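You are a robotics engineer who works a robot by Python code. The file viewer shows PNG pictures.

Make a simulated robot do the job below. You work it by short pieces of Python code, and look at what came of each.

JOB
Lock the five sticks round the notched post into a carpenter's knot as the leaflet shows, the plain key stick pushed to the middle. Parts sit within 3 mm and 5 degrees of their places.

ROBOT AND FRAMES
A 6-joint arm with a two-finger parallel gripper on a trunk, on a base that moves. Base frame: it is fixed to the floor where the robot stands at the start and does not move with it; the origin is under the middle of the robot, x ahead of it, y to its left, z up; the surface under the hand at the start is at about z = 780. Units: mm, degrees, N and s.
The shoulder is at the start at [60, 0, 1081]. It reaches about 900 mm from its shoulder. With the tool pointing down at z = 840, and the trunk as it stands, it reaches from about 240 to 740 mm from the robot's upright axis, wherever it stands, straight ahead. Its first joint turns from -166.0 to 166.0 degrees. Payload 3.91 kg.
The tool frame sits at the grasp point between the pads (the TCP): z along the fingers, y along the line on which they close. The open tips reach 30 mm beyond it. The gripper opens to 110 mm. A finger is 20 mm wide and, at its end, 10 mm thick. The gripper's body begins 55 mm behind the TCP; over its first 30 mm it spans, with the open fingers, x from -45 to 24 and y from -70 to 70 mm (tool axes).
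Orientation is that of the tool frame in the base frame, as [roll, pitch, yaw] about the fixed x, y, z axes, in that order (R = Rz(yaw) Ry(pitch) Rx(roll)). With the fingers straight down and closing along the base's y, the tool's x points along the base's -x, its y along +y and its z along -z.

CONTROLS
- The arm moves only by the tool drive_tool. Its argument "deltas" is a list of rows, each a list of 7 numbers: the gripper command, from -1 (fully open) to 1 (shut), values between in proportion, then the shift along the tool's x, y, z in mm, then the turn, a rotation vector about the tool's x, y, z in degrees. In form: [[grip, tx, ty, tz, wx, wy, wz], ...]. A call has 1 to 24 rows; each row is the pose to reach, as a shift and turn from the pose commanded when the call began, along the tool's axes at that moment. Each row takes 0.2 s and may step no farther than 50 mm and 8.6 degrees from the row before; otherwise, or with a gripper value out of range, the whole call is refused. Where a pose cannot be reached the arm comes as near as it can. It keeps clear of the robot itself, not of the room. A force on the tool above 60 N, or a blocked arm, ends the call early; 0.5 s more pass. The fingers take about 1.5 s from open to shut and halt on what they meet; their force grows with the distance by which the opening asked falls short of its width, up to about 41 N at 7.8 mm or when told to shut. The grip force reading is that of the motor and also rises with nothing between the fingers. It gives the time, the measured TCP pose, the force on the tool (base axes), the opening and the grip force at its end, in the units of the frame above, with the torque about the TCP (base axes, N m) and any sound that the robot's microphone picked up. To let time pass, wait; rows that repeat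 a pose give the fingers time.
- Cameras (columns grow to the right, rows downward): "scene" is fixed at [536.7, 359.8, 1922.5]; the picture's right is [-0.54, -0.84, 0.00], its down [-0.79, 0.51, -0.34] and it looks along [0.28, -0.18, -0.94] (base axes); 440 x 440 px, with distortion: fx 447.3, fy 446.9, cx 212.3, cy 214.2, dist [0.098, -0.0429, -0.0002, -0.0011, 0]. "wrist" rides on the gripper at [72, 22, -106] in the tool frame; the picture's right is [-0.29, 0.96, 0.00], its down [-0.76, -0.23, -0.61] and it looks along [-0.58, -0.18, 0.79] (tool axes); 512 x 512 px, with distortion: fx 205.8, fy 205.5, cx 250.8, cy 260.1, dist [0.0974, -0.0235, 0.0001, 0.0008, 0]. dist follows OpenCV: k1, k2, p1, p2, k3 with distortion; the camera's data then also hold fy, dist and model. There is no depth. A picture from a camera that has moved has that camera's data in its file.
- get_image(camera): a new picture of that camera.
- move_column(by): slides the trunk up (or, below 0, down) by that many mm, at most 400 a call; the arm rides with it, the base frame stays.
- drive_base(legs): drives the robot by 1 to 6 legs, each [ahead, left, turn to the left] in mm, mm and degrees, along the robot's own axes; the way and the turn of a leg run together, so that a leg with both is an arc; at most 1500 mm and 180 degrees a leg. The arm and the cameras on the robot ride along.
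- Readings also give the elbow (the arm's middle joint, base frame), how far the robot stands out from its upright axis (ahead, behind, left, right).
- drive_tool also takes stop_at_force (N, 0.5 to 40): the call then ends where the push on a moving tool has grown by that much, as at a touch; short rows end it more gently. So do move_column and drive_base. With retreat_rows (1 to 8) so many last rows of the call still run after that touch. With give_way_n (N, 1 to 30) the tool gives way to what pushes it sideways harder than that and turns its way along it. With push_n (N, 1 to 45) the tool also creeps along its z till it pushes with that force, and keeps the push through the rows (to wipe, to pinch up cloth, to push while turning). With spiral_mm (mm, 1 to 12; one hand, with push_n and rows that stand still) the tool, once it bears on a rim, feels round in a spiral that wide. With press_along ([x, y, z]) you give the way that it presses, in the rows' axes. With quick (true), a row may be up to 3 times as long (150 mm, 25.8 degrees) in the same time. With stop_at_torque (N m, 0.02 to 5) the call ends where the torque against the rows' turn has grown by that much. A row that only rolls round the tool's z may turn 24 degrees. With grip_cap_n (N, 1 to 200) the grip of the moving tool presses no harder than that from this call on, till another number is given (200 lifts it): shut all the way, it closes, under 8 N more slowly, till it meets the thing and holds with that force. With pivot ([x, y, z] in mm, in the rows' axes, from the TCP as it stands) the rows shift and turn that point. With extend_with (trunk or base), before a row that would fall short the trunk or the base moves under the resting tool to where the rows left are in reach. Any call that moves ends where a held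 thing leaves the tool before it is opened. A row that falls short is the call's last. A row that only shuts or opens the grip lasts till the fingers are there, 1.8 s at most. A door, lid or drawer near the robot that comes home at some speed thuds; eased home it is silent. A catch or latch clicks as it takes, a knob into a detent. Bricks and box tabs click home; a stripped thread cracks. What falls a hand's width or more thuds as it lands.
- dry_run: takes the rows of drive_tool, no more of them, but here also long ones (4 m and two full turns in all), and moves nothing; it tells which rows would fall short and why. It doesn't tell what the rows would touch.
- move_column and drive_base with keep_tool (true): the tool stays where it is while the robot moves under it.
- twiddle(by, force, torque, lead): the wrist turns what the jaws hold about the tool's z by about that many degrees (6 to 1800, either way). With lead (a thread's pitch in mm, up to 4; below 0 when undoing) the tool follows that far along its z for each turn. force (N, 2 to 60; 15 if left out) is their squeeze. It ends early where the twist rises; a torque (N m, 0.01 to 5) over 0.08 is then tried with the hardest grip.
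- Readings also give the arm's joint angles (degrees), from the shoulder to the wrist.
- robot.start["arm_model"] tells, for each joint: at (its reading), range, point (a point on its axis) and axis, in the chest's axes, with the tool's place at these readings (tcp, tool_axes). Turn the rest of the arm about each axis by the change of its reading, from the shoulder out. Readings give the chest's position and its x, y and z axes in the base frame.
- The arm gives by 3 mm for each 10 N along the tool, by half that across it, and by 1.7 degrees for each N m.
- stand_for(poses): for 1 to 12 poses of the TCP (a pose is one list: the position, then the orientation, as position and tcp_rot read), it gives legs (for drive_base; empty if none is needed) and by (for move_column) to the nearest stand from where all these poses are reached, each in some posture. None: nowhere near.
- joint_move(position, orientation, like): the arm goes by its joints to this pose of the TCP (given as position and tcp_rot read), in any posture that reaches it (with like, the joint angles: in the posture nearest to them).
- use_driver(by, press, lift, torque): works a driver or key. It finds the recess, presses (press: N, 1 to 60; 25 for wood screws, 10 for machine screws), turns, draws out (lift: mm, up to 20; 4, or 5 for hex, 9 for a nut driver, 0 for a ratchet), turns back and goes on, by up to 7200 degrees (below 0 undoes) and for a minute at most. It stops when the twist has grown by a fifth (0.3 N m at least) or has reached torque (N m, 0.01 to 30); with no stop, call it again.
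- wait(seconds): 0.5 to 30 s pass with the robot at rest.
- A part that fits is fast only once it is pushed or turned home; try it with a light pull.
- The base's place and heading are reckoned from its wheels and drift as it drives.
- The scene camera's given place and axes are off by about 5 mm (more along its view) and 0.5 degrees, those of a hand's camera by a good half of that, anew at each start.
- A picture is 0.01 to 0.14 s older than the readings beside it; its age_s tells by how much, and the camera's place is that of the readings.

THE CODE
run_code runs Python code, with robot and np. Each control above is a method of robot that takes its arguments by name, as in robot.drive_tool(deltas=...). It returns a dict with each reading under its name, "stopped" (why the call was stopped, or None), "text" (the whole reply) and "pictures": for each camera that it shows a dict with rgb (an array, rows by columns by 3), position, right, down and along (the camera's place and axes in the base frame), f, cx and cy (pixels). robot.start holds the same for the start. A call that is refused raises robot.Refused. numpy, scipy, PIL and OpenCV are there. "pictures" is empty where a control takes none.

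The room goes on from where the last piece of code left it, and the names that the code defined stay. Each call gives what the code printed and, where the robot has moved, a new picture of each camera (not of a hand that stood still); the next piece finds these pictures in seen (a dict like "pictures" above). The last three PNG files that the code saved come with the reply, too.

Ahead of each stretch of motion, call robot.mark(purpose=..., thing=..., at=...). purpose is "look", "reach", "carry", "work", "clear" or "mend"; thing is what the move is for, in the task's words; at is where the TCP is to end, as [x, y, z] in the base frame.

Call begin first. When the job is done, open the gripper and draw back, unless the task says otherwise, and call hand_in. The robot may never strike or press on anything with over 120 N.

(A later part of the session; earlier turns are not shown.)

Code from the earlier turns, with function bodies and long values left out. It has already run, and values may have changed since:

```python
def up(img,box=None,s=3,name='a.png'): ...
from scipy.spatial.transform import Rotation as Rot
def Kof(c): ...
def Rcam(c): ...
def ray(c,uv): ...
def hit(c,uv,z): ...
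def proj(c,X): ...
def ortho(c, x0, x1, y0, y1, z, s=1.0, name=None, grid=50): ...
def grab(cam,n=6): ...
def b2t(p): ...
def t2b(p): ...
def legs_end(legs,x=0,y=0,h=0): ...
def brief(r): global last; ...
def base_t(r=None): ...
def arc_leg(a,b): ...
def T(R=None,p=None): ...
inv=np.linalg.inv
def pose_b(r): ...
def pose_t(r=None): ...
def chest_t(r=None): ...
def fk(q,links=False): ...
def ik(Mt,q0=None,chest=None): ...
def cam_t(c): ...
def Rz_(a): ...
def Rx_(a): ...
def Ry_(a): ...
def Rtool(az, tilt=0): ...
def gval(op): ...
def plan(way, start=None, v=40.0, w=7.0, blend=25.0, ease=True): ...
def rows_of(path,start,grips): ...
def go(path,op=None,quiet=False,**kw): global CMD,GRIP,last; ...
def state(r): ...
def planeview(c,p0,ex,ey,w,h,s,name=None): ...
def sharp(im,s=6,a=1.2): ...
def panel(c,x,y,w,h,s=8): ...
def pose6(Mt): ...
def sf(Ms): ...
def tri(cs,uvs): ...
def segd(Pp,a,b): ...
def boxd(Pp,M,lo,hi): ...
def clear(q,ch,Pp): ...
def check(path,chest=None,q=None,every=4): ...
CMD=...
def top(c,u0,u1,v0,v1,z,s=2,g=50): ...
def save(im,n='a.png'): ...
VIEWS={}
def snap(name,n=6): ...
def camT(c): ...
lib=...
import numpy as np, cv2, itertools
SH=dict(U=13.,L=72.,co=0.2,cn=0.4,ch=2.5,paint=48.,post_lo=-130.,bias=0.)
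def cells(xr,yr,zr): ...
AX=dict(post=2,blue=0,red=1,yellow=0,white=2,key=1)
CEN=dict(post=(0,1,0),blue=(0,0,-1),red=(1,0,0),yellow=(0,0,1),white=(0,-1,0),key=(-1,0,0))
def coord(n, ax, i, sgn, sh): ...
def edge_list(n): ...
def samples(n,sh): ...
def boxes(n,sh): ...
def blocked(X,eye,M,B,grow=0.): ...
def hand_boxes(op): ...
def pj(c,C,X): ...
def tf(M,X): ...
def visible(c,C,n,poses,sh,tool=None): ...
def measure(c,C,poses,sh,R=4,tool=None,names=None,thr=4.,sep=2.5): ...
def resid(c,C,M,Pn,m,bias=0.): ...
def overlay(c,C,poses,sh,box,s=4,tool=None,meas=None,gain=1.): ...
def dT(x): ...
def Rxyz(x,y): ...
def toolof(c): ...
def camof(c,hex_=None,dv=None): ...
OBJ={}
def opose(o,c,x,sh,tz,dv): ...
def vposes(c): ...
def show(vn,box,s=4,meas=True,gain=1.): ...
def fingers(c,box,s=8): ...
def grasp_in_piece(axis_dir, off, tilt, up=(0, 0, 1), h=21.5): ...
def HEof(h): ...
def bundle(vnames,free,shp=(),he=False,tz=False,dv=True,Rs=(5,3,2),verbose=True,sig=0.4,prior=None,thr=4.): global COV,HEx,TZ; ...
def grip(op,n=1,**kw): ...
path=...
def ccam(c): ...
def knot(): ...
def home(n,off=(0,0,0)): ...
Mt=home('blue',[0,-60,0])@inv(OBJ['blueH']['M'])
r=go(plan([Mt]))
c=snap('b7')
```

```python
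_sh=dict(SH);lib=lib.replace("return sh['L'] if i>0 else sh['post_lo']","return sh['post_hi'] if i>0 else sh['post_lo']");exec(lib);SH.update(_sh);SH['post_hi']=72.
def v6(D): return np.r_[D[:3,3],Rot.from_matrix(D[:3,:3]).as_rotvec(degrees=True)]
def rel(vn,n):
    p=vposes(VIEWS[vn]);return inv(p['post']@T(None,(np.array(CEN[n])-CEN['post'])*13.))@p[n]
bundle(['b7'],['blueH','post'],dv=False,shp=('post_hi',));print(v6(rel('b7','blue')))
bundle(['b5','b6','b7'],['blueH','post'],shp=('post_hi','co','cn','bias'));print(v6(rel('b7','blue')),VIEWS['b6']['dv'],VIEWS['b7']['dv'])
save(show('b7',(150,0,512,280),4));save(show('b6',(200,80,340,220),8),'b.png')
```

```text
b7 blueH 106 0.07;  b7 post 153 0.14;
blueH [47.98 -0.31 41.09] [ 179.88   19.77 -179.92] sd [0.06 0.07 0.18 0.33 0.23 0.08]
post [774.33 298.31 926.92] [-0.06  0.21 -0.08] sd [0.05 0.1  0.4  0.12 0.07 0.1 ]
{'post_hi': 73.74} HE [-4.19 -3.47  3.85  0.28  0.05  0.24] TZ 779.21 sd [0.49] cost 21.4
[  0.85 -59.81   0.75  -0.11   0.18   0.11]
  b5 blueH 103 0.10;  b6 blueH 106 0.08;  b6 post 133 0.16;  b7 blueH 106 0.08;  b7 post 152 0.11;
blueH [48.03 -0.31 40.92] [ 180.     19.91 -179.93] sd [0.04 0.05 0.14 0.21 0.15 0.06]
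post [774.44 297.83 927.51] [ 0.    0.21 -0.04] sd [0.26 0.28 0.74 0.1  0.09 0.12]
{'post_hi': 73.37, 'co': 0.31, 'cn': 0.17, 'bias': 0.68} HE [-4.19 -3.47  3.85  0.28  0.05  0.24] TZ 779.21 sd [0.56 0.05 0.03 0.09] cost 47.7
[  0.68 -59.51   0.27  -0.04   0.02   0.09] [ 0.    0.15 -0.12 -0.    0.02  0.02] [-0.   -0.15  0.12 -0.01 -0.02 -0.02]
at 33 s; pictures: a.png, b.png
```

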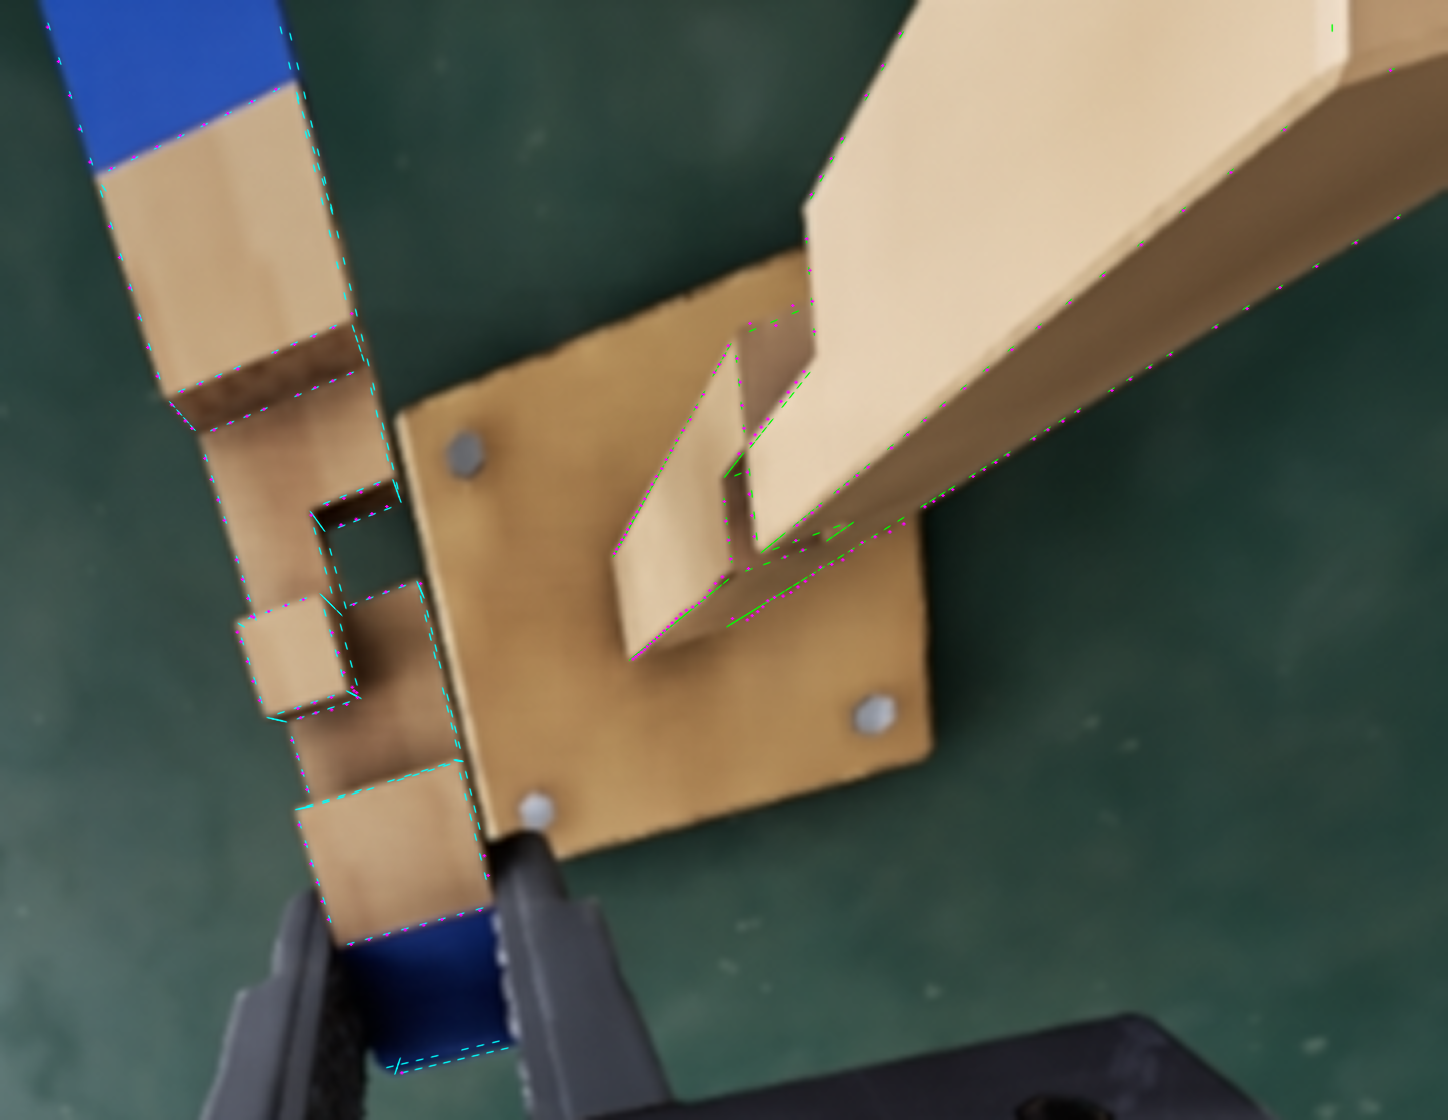

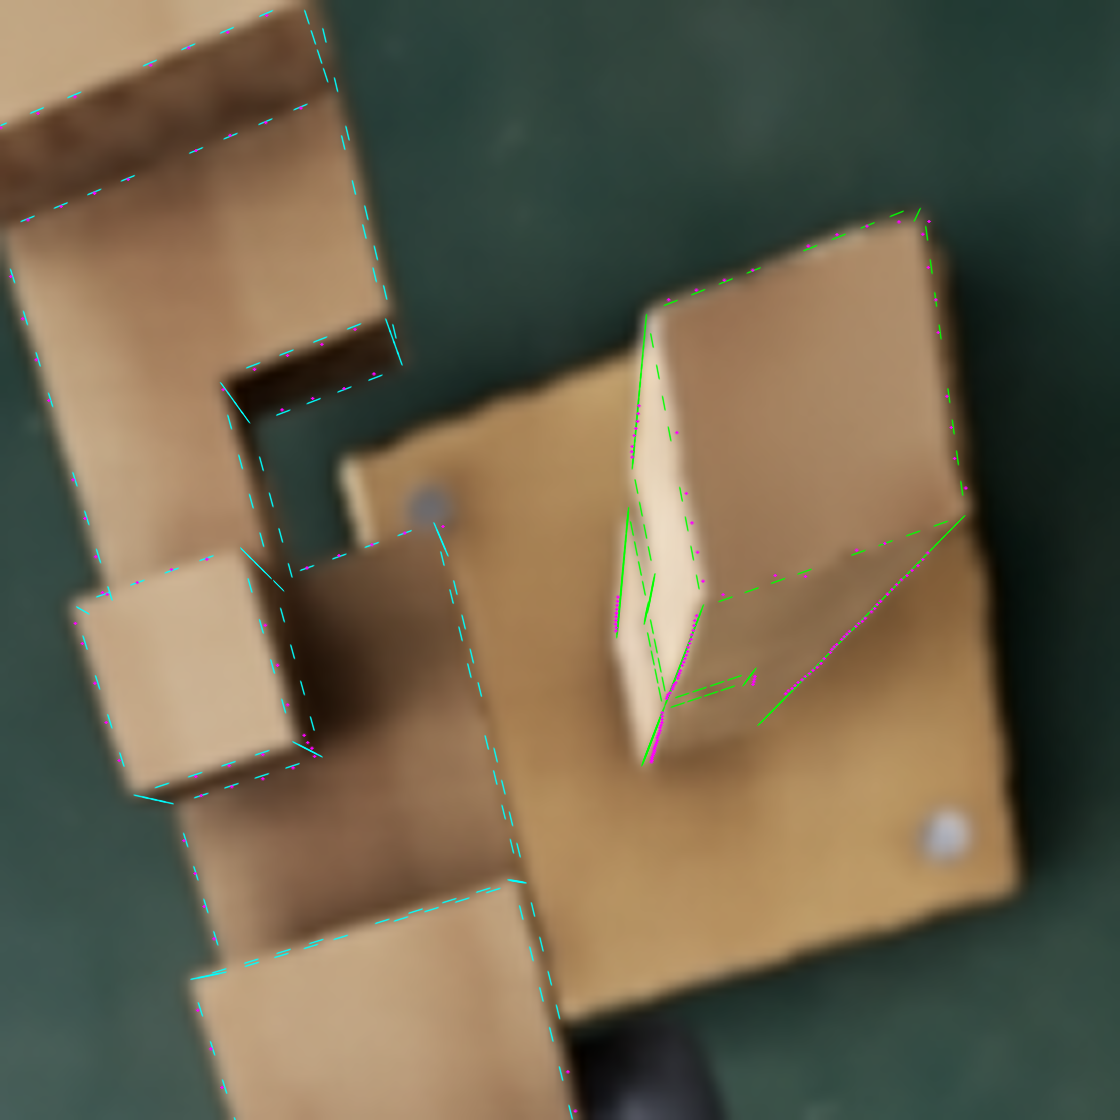

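```python
c=snap('b7',16);c['objs']=['blueH','post']
up(c['rgb'],(300,40,400,170),10,'a.png');up(c['rgb'],(430,0,512,70),12,'b.png');up(c['rgb'],(190,80,280,210),10,'c.png')
```

```text
at 33 s; pictures: a.png, b.png, c.png
```

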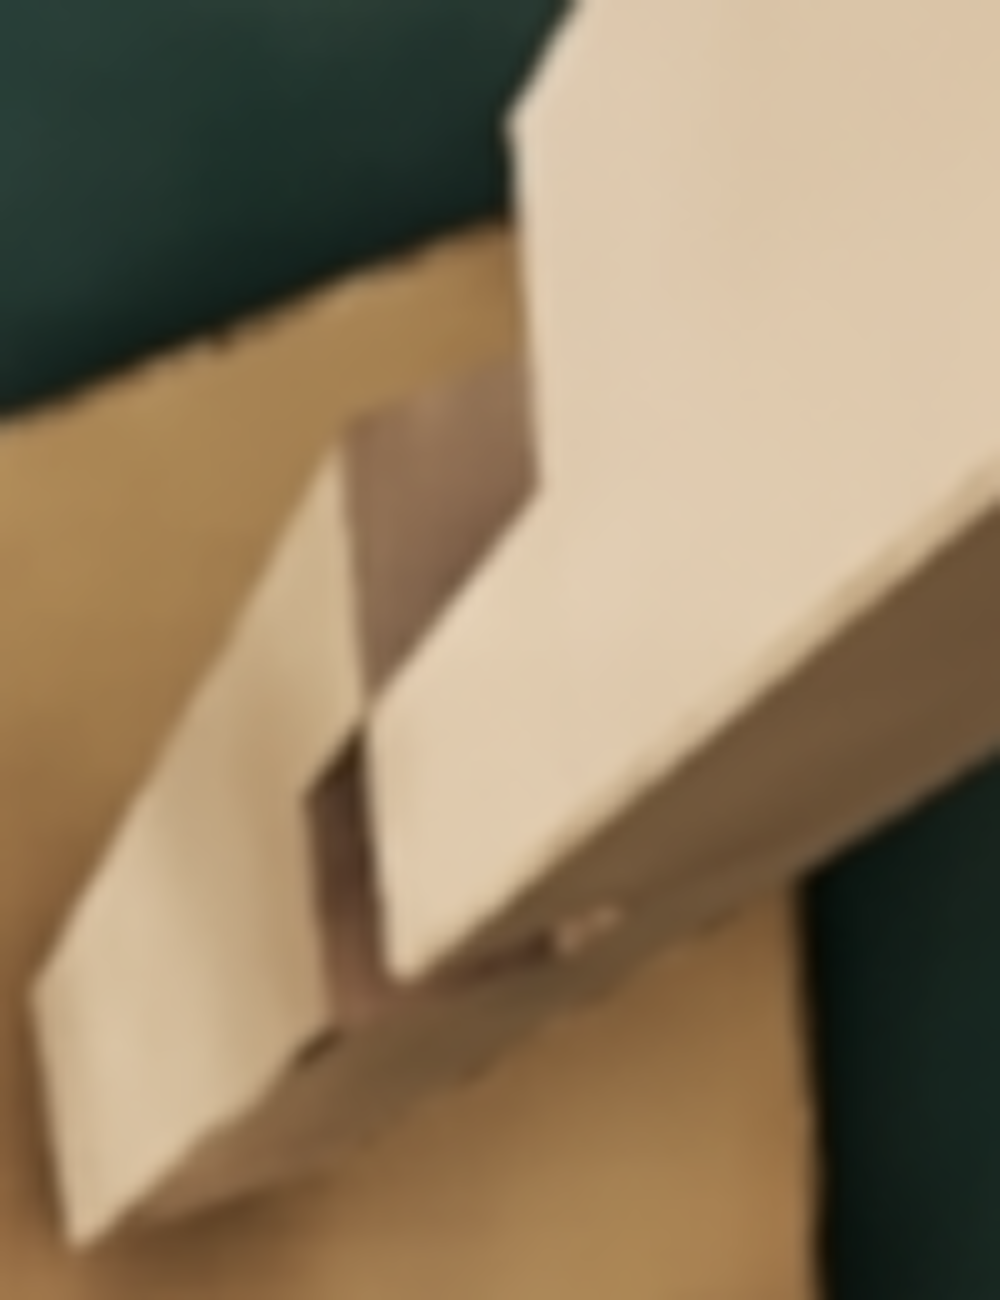

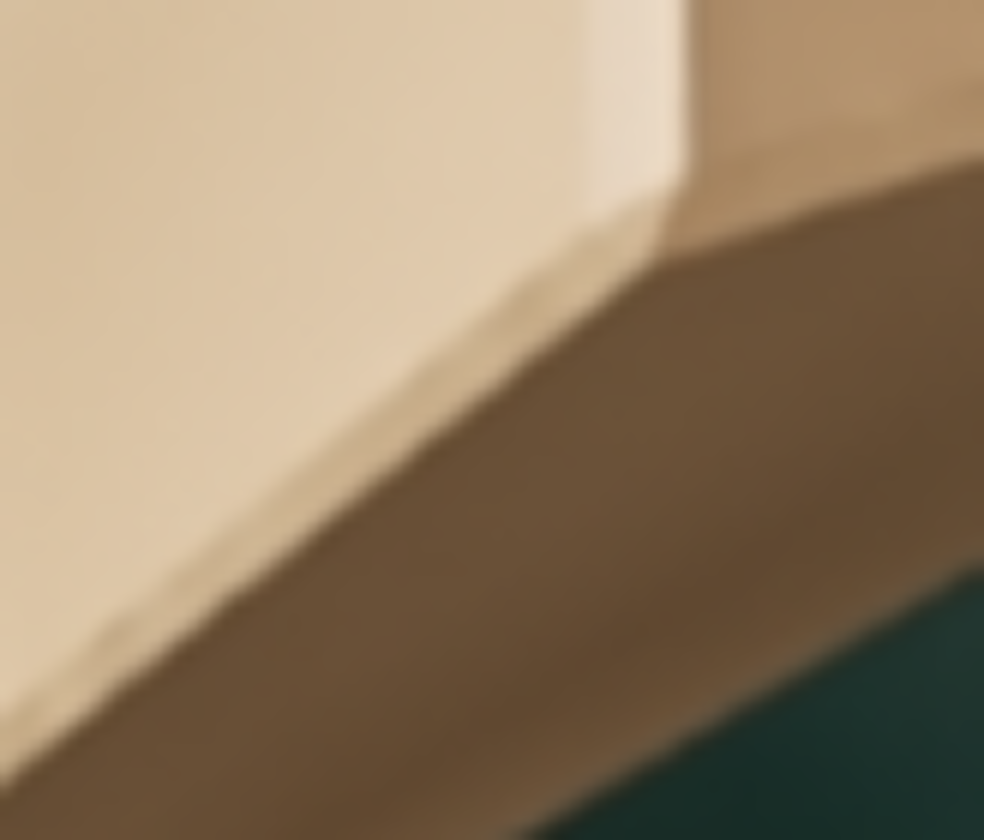

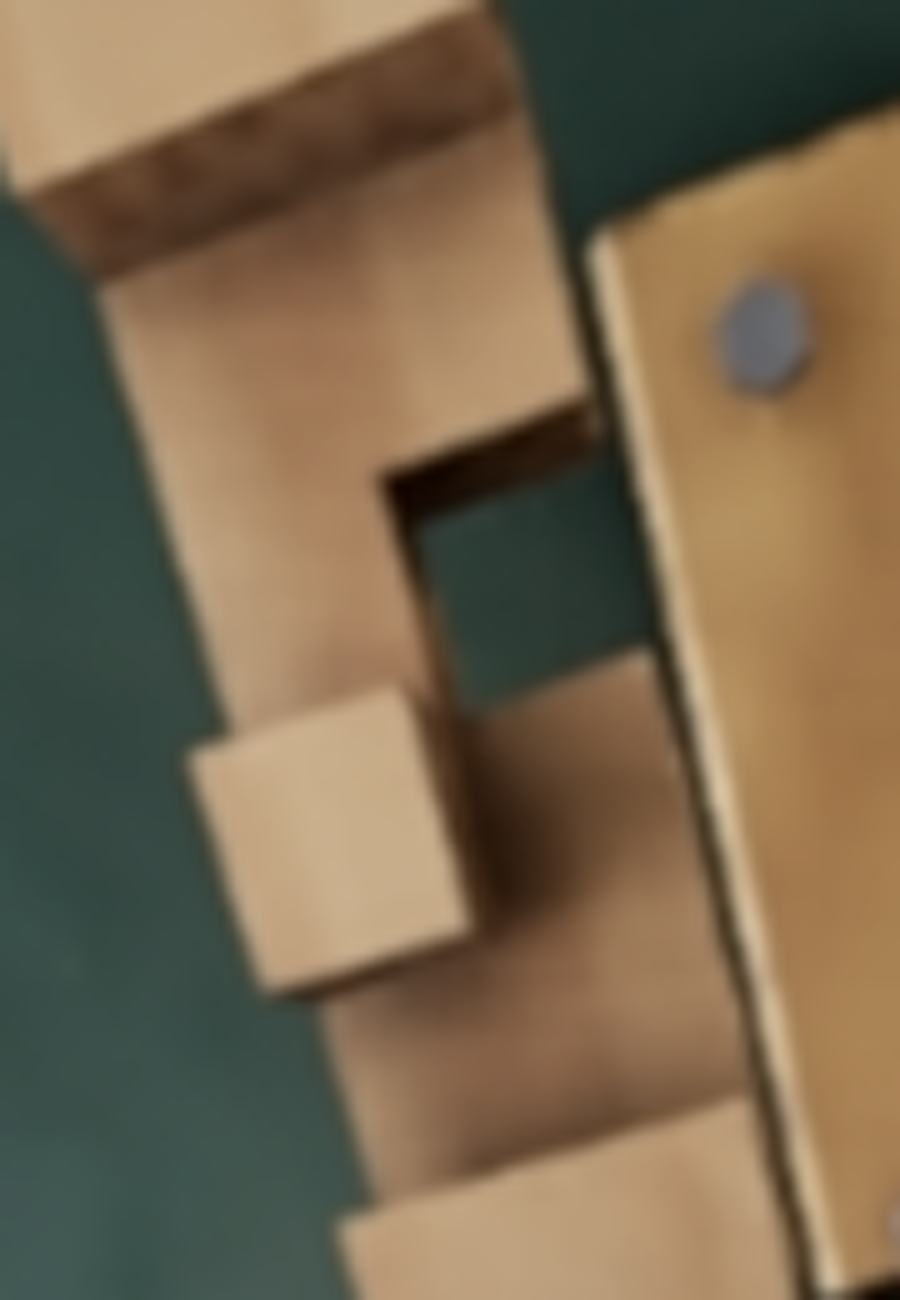

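```python
_sh=dict(SH)
lib=lib.replace("        add(p0,p1,m,nr,kind)\n    if n!='post':","""        if n=='post' and kind=='cvx' and ((a==2 and abs(j)==1 and k in(0,2)) or (a!=2 and k==3)):
            for ax,sg in((b,sb),(c,sc)):
                d=np.zeros(3);d[ax]=-sg*sh['pc'];add(p0+d,p1+d,m,nr*.7+d*0,'chm')
            continue
        if n=='post' and m==4: m=7
        add(p0,p1,m,nr,kind)
    if n!='post':""")
lib=lib.replace("        out.append((lo,hi))\n","""        if n=='post':
            h=sh['U']-sh.get('co_post',sh['co'])-sh['pc'];zt=sh['post_hi']-sh['pc']
            for lim in((h,99,zt),(99,h,zt),(h,h,999)):
                out.append((np.maximum(lo,[-lim[0],-lim[1],-999]),np.minimum(hi,lim)))
        else: out.append((lo,hi))
""")
exec(lib);SH.update(_sh);SH.update(pc=1.0,co=0.2,cn=0.2,co_post=0.2,cn_post=0.2,bias=0.6)
bundle(['b6','b7'],['blueH','post'],shp=('post_hi','pc','co_post','cn_post'),Rs=(4,3,2,2));print(v6(rel('b7','blue')),VIEWS['b6']['dv'],VIEWS['b7']['dv'])
def edgerep(vn,n):
    m=VIEWS[vn]['meas'][n];Pn,D,_,_,_=samples(n,SH)
    for i in np.unique(m['id']):
        k=m['id']==i
        print(m['kind'][k][0],Pn[m['idx'][k]].mean(0).round(1),'xyz'[np.abs(D[m['idx'][k][0]]).argmax()],k.sum(),'res %.2f con %.2f w %.1f'%(np.median(m['res'][k]),np.median(m['con'][k]),m['w'][k].mean()))
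edgerep('b7','post')
save(show('b7',(290,0,512,180),6))
```

```text
b6 blueH 106 0.10;  b6 post 31 0.21;  b7 blueH 106 0.09;  b7 post 165 0.06;
blueH [47.98 -0.28 41.11] [ 179.89   19.77 -179.89] sd [0.05 0.05 0.13 0.23 0.17 0.06]
post [774.47 297.76 929.07] [-0.09  0.15 -0.71] sd [0.44 0.59 1.33 0.15 0.13 0.14]
{'post_hi': 72.43, 'pc': 0.72, 'co_post': 0.1, 'cn_post': 0.16} HE [-4.19 -3.47  3.85  0.28  0.05  0.24] TZ 779.21 sd [0.66 0.03 0.14 0.06] cost 21.2
[  1.51 -59.2   -1.45  -0.09   0.25   0.7 ] [ 0.01 -0.01  0.    0.    0.   -0.  ] [-0.01  0.01 -0.    0.    0.    0.  ]
cvx [ -6.5 -12.9 -13.2] x 7 res -0.01 con -0.22 w 1.0
cvx [ -6.5 -12.9  13.2] x 7 res -0.03 con 0.29 w 1.0
cvx [  6.5 -12.9 -26.2] x 7 res -0.03 con -0.32 w 1.0
cvx [  6.5 -12.9 -12.8] x 7 res 0.02 con 0.50 w 1.0
chm [ 10.4 -12.9  71.7] x 1 res -0.03 con 0.03 w 0.4
ccv [ 11.8   0.2 -26.2] x 1 res 0.03 con 0.23 w 0.5
cvx [-12.9  -8.3 -13.2] y 5 res -0.09 con 0.02 w 0.4
cvx [-12.9 -11.8  13.2] y 1 res 0.97 con -0.53 w 1.0
ccv [ -0.2 -10.9 -26.2] y 2 res 0.01 con 0.09 w 0.5
cvx [ 12.9  -5.1 -26.2] y 5 res -0.00 con -0.08 w 0.5
cvx [ 12.9  -6.5 -12.8] y 1 res -0.02 con 0.16 w 0.9
chm [ 12.2 -10.4  72.4] y 1 res 0.45 con 0.02 w 0.2
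chm [ 12.9 -10.4  71.7] y 1 res 0.01 con 0.26 w 1.0
chm [-12.2 -12.9 -80. ] z 22 res -0.02 con -0.28 w 1.0
chm [-12.9 -12.2 -80. ] z 22 res 0.03 con -0.26 w 1.0
chm [-12.2 -12.9 -19.5] z 4 res -0.04 con -0.17 w 1.0
chm [-12.9 -12.2 -19.5] z 4 res -0.04 con -0.13 w 0.9
cvx [ -0.2 -12.9 -21.3] z 5 res 0.02 con 0.47 w 1.0
cvx [  0.2 -12.9  -4.7] z 5 res -0.07 con -0.33 w 1.0
cvx [  0.2 -12.9   6.5] z 7 res 0.04 con -0.35 w 1.0
chm [-12.2 -12.9  19.5] z 4 res -0.05 con -0.61 w 1.0
chm [-12.9 -12.2  19.5] z 4 res 0.02 con -0.61 w 1.0
chm [12.2 12.9 23.4] z 1 res -1.36 con 0.41 w 1.0
chm [-12.2 -12.9  31.8] z 3 res -0.02 con -0.61 w 1.0
chm [-12.9 -12.2  30.2] z 2 res 0.06 con -0.63 w 1.0
chm [ 12.2 -12.9  54. ] z 11 res -0.04 con 0.07 w 0.9
chm [ 12.9 -12.2  49.2] z 14 res -0.04 con 0.36 w 1.0
chm [12.2 12.9 34.9] z 5 res -1.61 con 0.38 w 1.0
chm [12.9 12.2 36.5] z 6 res 0.10 con 0.39 w 1.0
at 33 s; pictures: a.png
```

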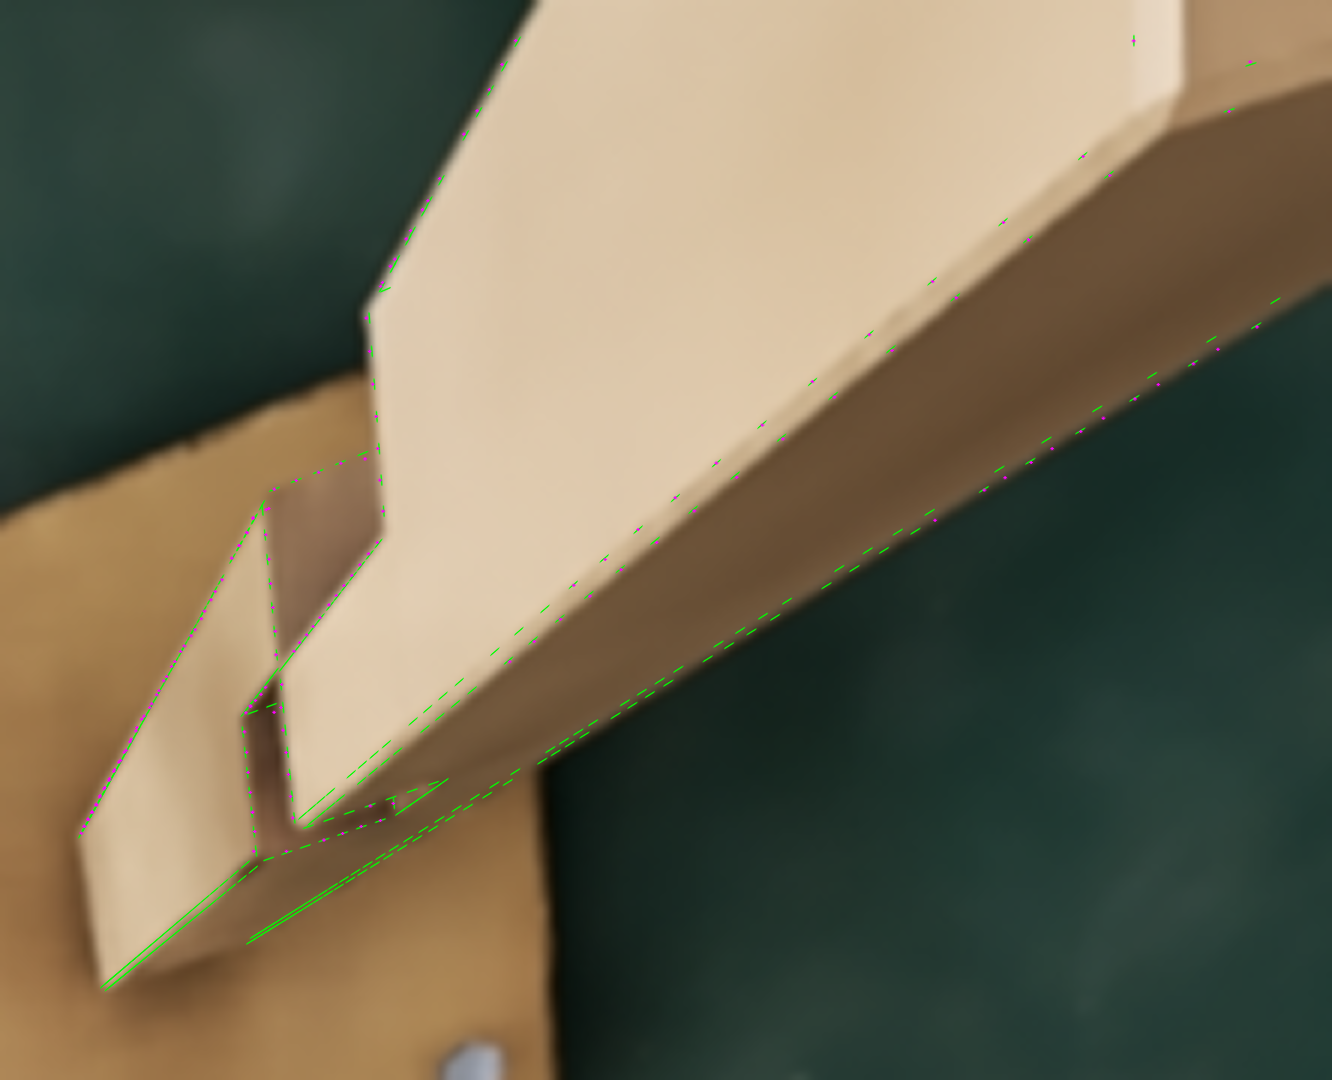

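```python
def shift(d,rot=(0,0,0),about=None):
    # commanded pose moved by d (knot axes) and turned by rot about a point
    Rk=knot()[:3,:3];R=Rot.from_rotvec(Rk@np.radians(rot)).as_matrix();p=CMD[:3,3] if about is None else about
    return T(R@CMD[:3,:3],p+R@(CMD[:3,3]-p)+Rk@np.array(d,float))
r=go(plan([shift([-1.3,28,1.0])],v=15));c=snap('b8',12);c['objs']=['blueH','post']
save(show('b8',(190,0,450,230),5));up(c['rgb'],(270,0,440,140),8,'b.png')
```

```text
t 33.6 pos [832.3 253.6 936.3] err [-0.7 -0.2 -2.1] rot err [-0.05  0.36  0.18] F [ 0.1 -0.  -0.8] Tq [-0.   -0.03  0.01] op 25.0 gf 40.7 q [52.7 59.4 68.8 12.6 68.6 30.2]
   joints allow a turn about the tool's z of [140.0, -200.0]
at 34 s; pictures: scene, wrist, a.png, b.png
```

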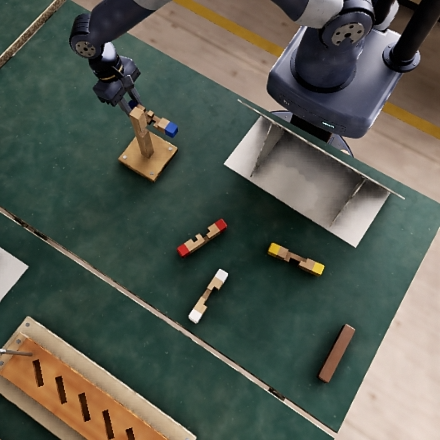

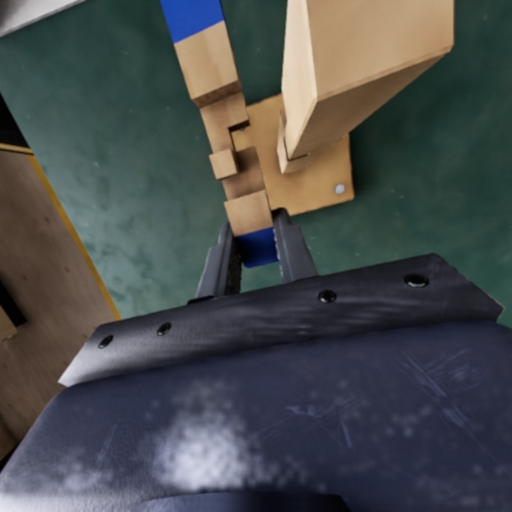

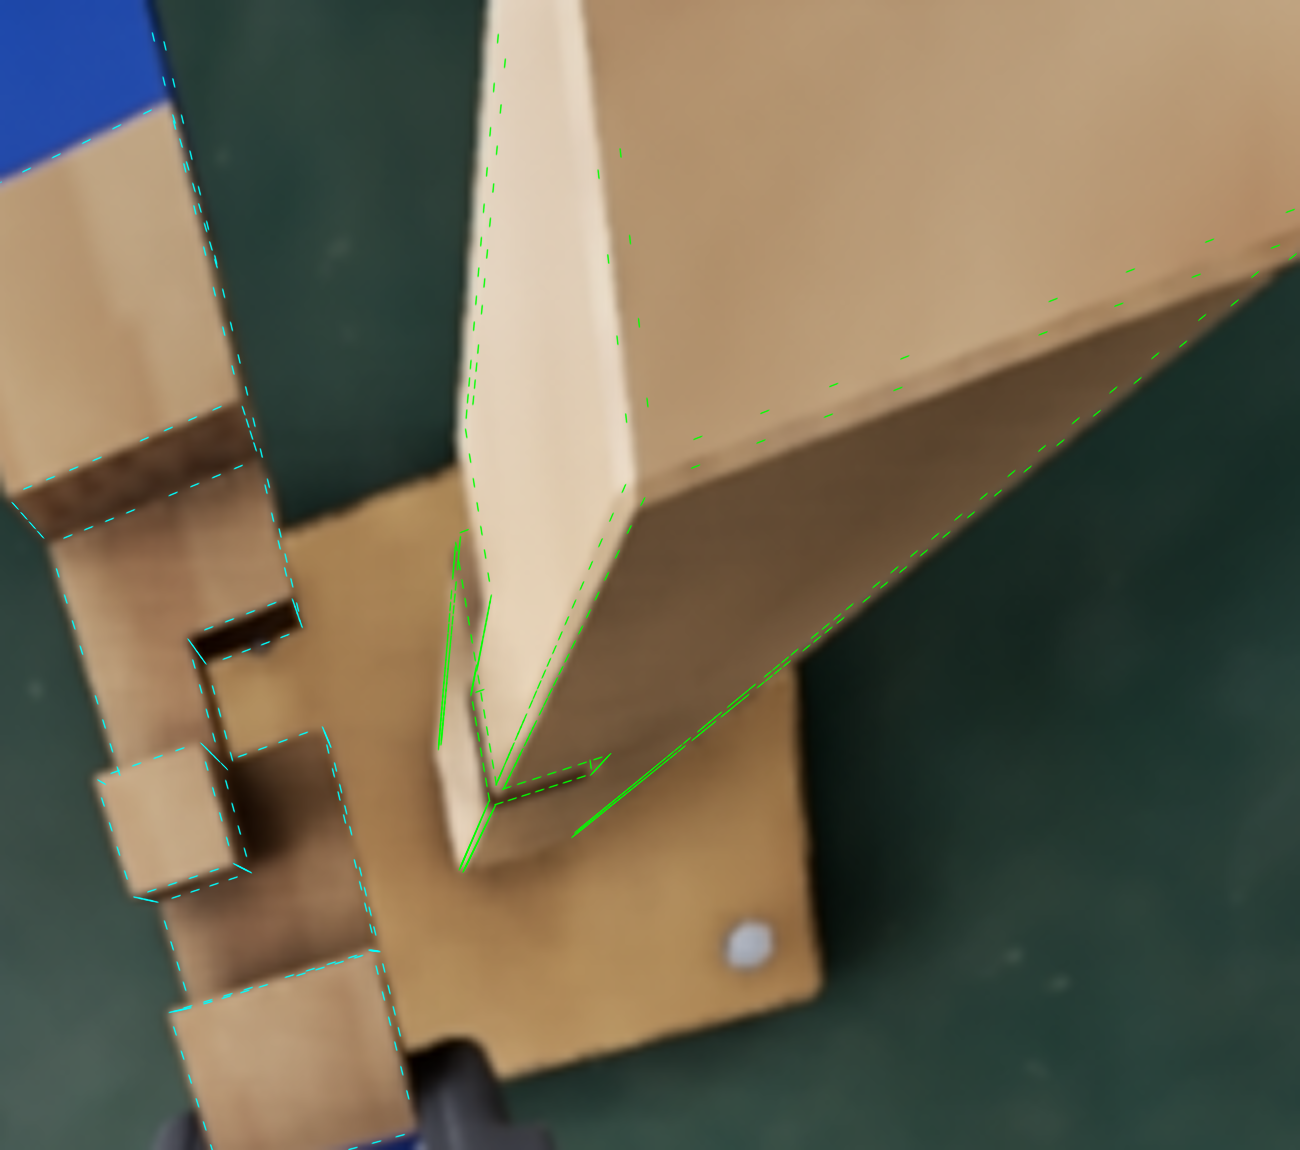

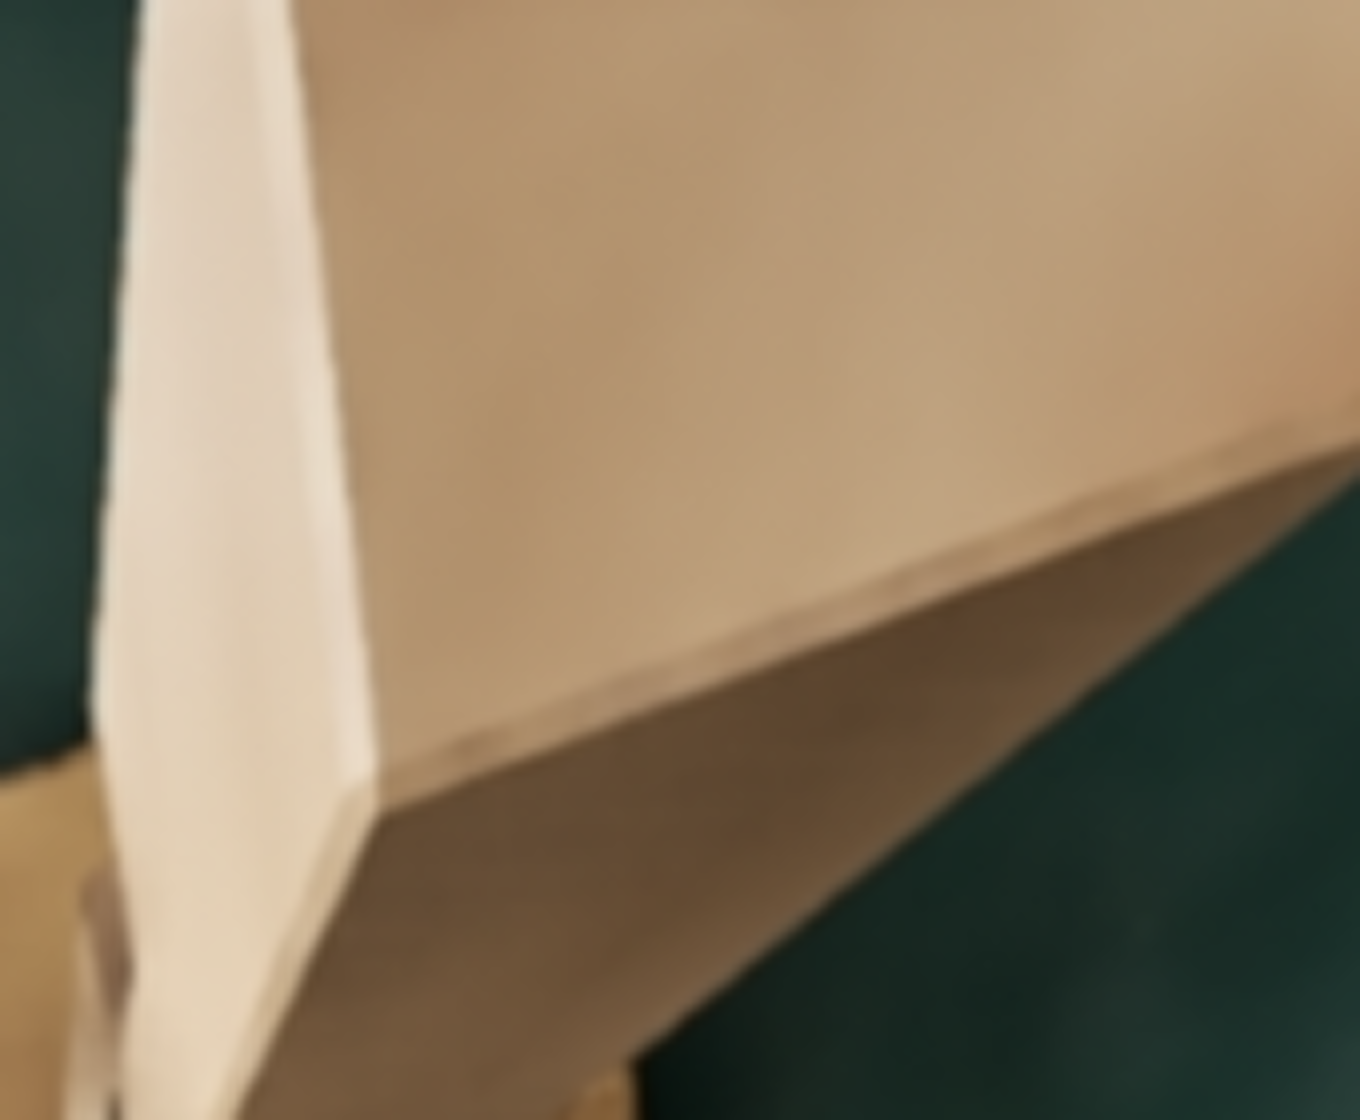

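```python
lib2=r'''
def samples(n,sh,faces=False):
    Pn=[];D=[];N=[];ID=[];KIND=[];F=[]
    def add(p0,p1,m,f1,f2,kind):
        t=np.linspace(0.2,0.8,m) if m<=5 else np.linspace(0.5/m+.04,1-.5/m-.04,m)
        Pn.append(p0+t[:,None]*(p1-p0));d=(p1-p0)/np.linalg.norm(p1-p0)
        D.extend([d]*m);N.extend([np.sign(f1+f2)]*m);ID.extend([len(KIND)]*m);KIND.append(kind);F.append((f1,f2))
    E=np.eye(3)
    for a,b,c,i,j,k,sb,sc,kind in edge_list(n):
        p0=np.zeros(3);p0[b]=coord(n,b,j,sb,sh);p0[c]=coord(n,c,k,sc,sh);p1=p0.copy()
        p0[a]=coord(n,a,i,0,sh);p1[a]=coord(n,a,i+1,0,sh)
        f1=E[b]*sb;f2=E[c]*sc
        m=16 if (a==AX[n] and i in(-3,2)) else 5
        if n=='post':
            if a==2 and i==2: m=30
            if a!=2 and k==3: m=10
            if a!=2 and k==-3:
                add(p0,p1,m,f1,E[2],'ccv');continue
            if kind=='cvx':
                big=(a==2 and i in(-3,1,2)) or (a!=2 and k==3)
                pc=sh['pc'] if big else sh['pc3'] if (a!=2 and k in(1,-2)) else sh['pc2']
                add(p0-f2*pc,p1-f2*pc,m,f1,f1+f2,'chm');add(p0-f1*pc,p1-f1*pc,m,f2,f1+f2,'chm');continue
        if n!='post' and a!=AX[n] and abs(j if b==AX[n] else k)==3:
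            if b==AX[n]: f1=f1+f2
            else: f2=f1+f2
        add(p0,p1,m,f1,f2,kind)
    if n=='post':
        h=sh['plate']
        for b,c in((0,1),(1,0)):
            for sb in(-1,1):
                p0=E[b]*sb*h+E[2]*sh['post_lo'];add(p0-E[c]*h,p0+E[c]*h,24,E[b]*sb,E[2],'plate')
    else:
        a=AX[n];h=sh['U']-sh.get('co_'+n,sh['co'])
        for s in(-1,1):
            for b,c in itertools.permutations([k for k in range(3) if k!=a]):
                for sb in(-1,1):
                    for kind,l,hh in(('paint',sh['paint'],h),('end',sh['L'],h-sh['ch'])):
                        if kind=='paint' and n=='key': continue
                        p0=np.zeros(3);p0[a]=s*l;p0[b]=sb*hh;p1=p0.copy();p0[c]=-hh;p1[c]=hh
                        if kind=='paint': add(p0,p1,9,E[b]*sb,E[b]*sb,kind)
                        else: add(p0,p1,9,E[a]*s,E[b]*sb+E[a]*s,kind)
    out=np.vstack(Pn),np.array(D),np.array(N),np.array(ID),np.array(KIND)[ID]
    return out+(np.array(F)[ID],) if faces else out
def visible(c,C,n,poses,sh,tool=None):
    Pn,D,N,ID,K,F=samples(n,sh,True);M=poses[n]
    X=tf(M,Pn+0.5*N);eye=C[:3,3]
    e=tf(np.linalg.inv(M),eye[None])-Pn;fc=(F*e[:,None]).sum(2)>0
    vis=np.where(K=='ccv',fc.all(1),fc.any(1))&~((K=='plate')&fc[:,0])
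    X0=tf(M,Pn)
    for m,Mm in poses.items():
        if m==n: vis&=~blocked(X,eye,Mm,boxes(m,sh))
        else:
            d=eye-X0;vis&=~blocked(X0+1.0*d/np.linalg.norm(d,axis=1)[:,None],eye,Mm,boxes(m,sh),0.1)
    if tool is not None: vis&=~blocked(X,eye,tool,hand_boxes(c['op']))
    uv=pj(c,C,X0);H,W=c['rgb'].shape[:2]
    vis&=(uv[:,0]>4)&(uv[:,0]<W-5)&(uv[:,1]>4)&(uv[:,1]<H-5)
    t=pj(c,C,tf(M,Pn+D*.2))-uv;ln=np.linalg.norm(t,axis=1)+1e-9;t/=ln[:,None]
    return vis,uv,t,ID,K
'''
exec(lib2)
SH.update(pc=0.75,pc2=0.3,pc3=0.5,co_post=0.2,cn_post=0.2,post_hi=72.,plate=59.5,post_lo=-135.)
OBJ['post']['M']=T(Rz_(-0.3),[774.8,297.6,928.8])
vs=['b6','b7','b8']
for v in vs: VIEWS[v]['dv']=np.zeros(6)
VIEWS['b8']['dv']=np.array([0.3,0.2,0,0,0,0.])
bundle(vs,['blueH','post'],shp=('plate','post_lo'),Rs=(5,4,3),verbose=False)
bundle(vs,['blueH','post'],shp=('plate','post_lo','pc','pc2','pc3'),Rs=(3,2,2));print(v6(rel('b8','blue')),[VIEWS[v]['dv'] for v in vs])
save(show('b8',(190,0,470,230),5));save(show('b7',(290,0,512,220),6),'b.png')
bundle(vs,['blueH','post'],shp=('plate','post_lo','pc','pc2','pc3','co_post'),Rs=(2,2));print(v6(rel('b8','blue')))
```

```text
b6 blueH 144 0.10;  b6 post 106 0.26;  b7 blueH 143 0.09;  b7 post 314 0.11;  b8 blueH 144 0.09;  b8 post 297 0.10;
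blueH [47.98 -0.28 41.11] [ 179.95   19.82 -179.91] sd [0.03 0.04 0.1  0.17 0.12 0.04]
post [774.88 297.2  929.57] [-0.07  0.15 -0.6 ] sd [0.19 0.19 0.24 0.05 0.05 0.06]
{'plate': 59.97, 'post_lo': -135.49, 'pc': 0.72, 'pc2': 0.02, 'pc3': -0.02} HE [-4.19 -3.47  3.85  0.28  0.05  0.24] TZ 779.21 sd [0.16 0.73 0.01 0.05 0.08] cost 77.4
[ -0.29 -30.54  -0.92  -0.14   0.09   1.18] [array([ 0.03, -0.11, -0.19, -0.05,  0.02, -0.01]), array([-0.37, -0.14,  0.15,  0.04, -0.05, -0.01]), array([0.34, 0.26, 0.03, 0.02, 0.03, 0.04])]
  b6 blueH 145 0.10;  b6 post 106 0.22;  b7 blueH 143 0.09;  b7 post 313 0.11;  b8 blueH 144 0.09;  b8 post 292 0.10;
blueH [47.98 -0.28 41.12] [ 179.95   19.81 -179.91] sd [0.03 0.04 0.1  0.17 0.12 0.04]
post [774.97 297.1  929.84] [-0.03  0.19 -0.61] sd [0.21 0.22 0.36 0.07 0.06 0.06]
{'plate': 59.96, 'post_lo': -135.71, 'pc': 0.71, 'pc2': 0.01, 'pc3': -0.01, 'co_post': 0.25} HE [-4.19 -3.47  3.85  0.28  0.05  0.24] TZ 779.21 sd [0.16 0.78 0.01 0.05 0.1  0.05] cost 76.0
[ -0.36 -30.47  -1.19  -0.16   0.06   1.18]
at 34 s; pictures: a.png, b.png
```

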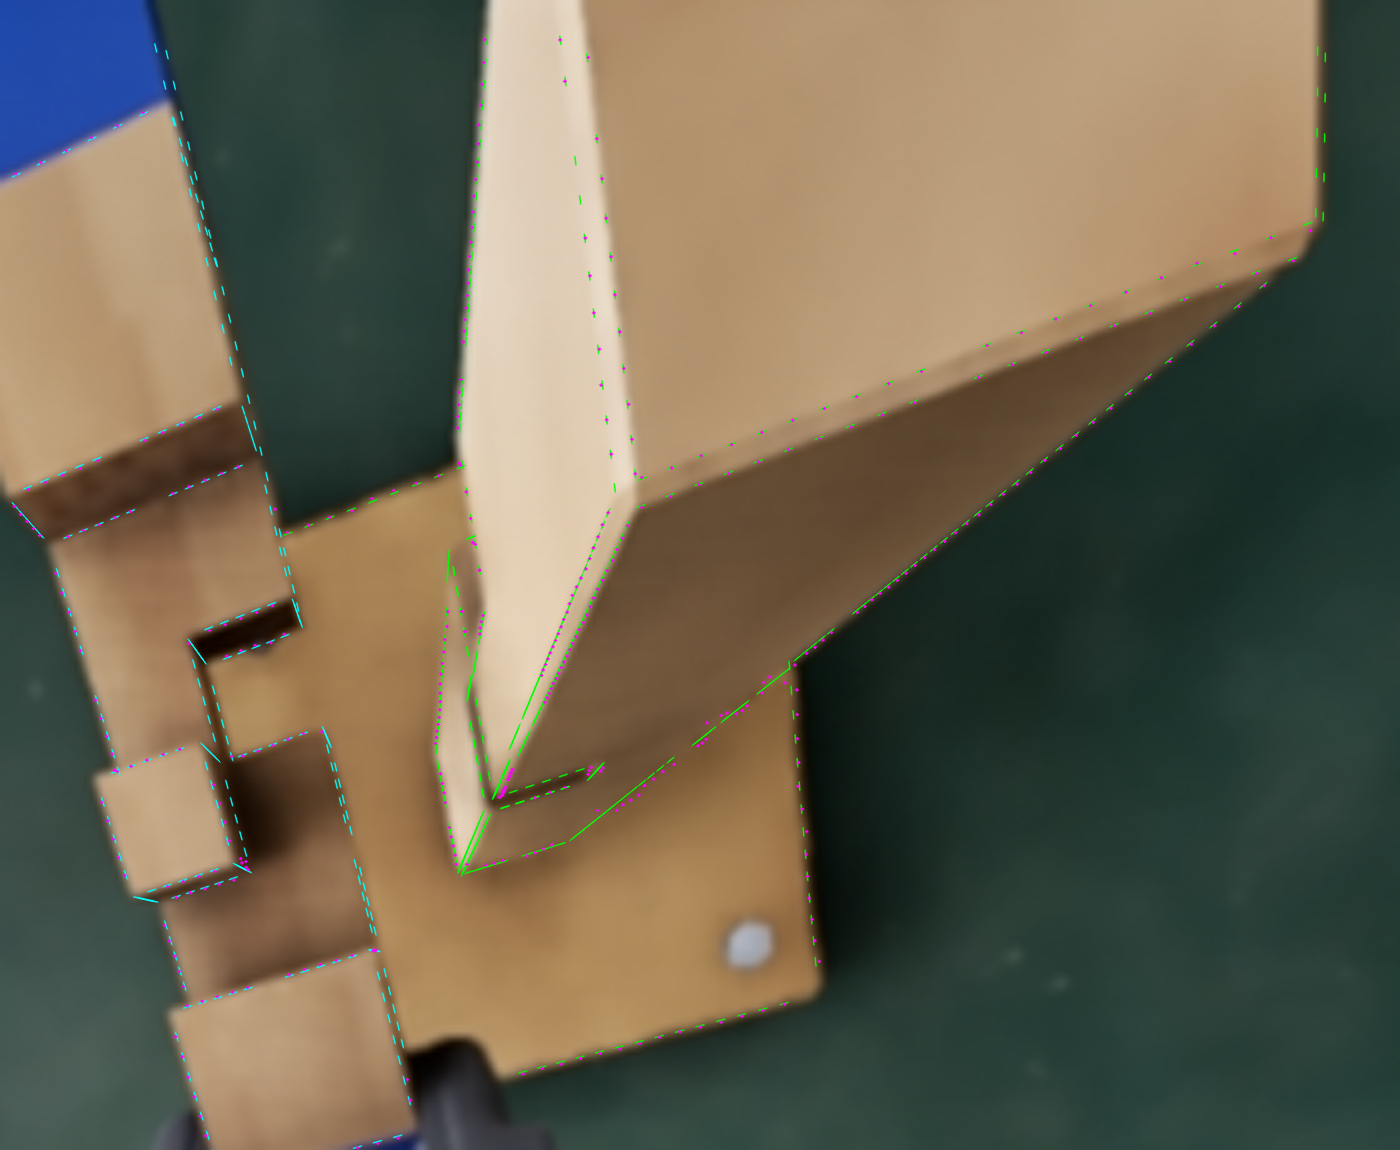

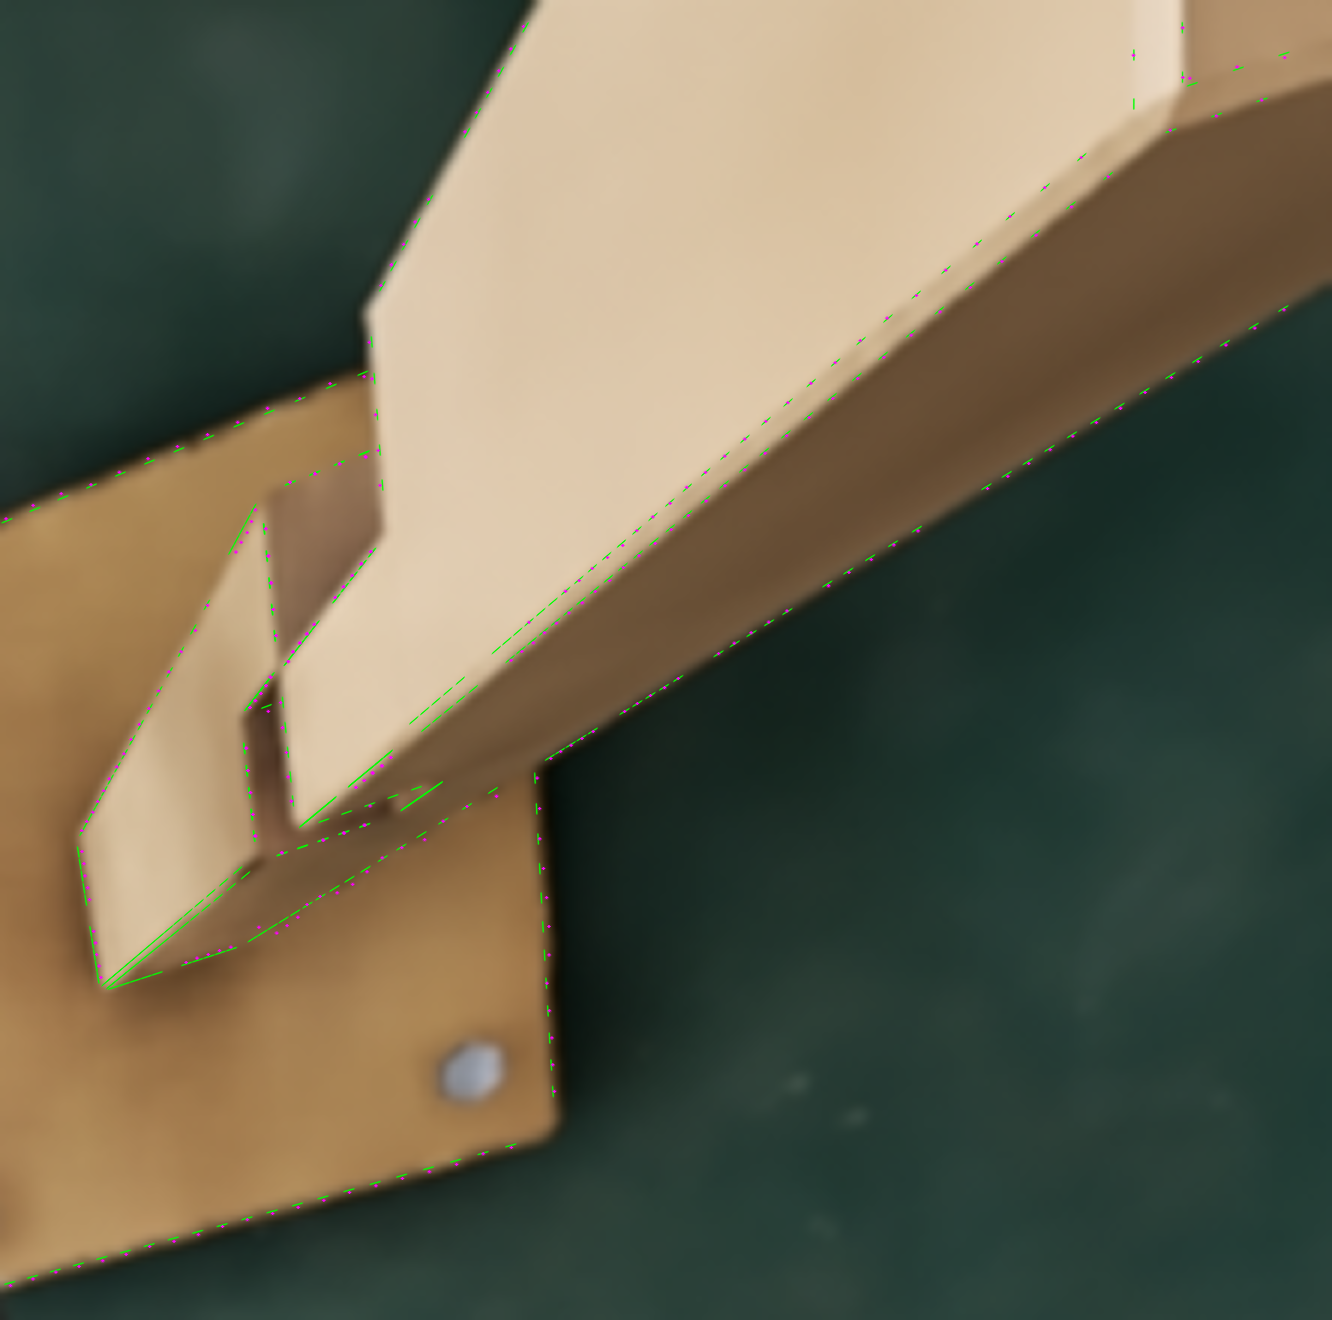

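```python
SH.update(pc2=0.,pc3=0.,co_post=0.2,plate=60.,post_lo=-135.5)
bundle(vs,['blueH','post'],Rs=(2,),verbose=False)
def correct(vn,n,target,rot=True,gain=1.):
    # commanded pose that takes the held piece from its measured place to home+target
    c=VIEWS[vn];p=vposes(c)[n];goal=home(n,target[:3])
    if len(target)>3: goal=goal@dT(np.r_[0,0,0,target[3:]])
    if not rot: goal[:3,:3]=p[:3,:3]
    tl=toolof(c)@dT(c['dv']);return CMD@inv(tl)@goal@inv(p)@tl
def locate(vn,objs,n,free=(),Rs=(5,3,2),nimg=8,prior=None):
    c=snap(vn,nimg);c['objs']=list(objs)
    bundle([vn],list(free),Rs=Rs,prior=prior);print(n,'rel',v6(rel(vn,n)),'dv',c['dv']);return c
r=go(plan([correct('b8','blue',[0,-15.5,0.1])],v=8))
c=locate('b9',['blueH','post'],'blue',Rs=(8,5,3,2))
save(show('b9',(150,0,430,230),5))
```

```text
t 34.7 pos [832.9 269.3 938.6] err [-0.5  1.8 -1. ] rot err [-0.02 -0.04 -0.11] F [-0.3 -0.5  0.6] Tq [-0.01 -0.02  0.  ] op 25.0 gf 41.1 q [51.7 59.9 67.2 13.1 68.8 32.5]
   joints allow a turn about the tool's z of [140.0, -200.0]
  b9 blueH 144 0.08;  b9 post 163 0.21;
blue rel [  0.45 -16.12   0.94   0.14  -0.35  -0.16] dv [ 0.53  0.24 -0.79 -0.2   0.04 -0.07]
at 35 s; pictures: scene, wrist, a.png
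```

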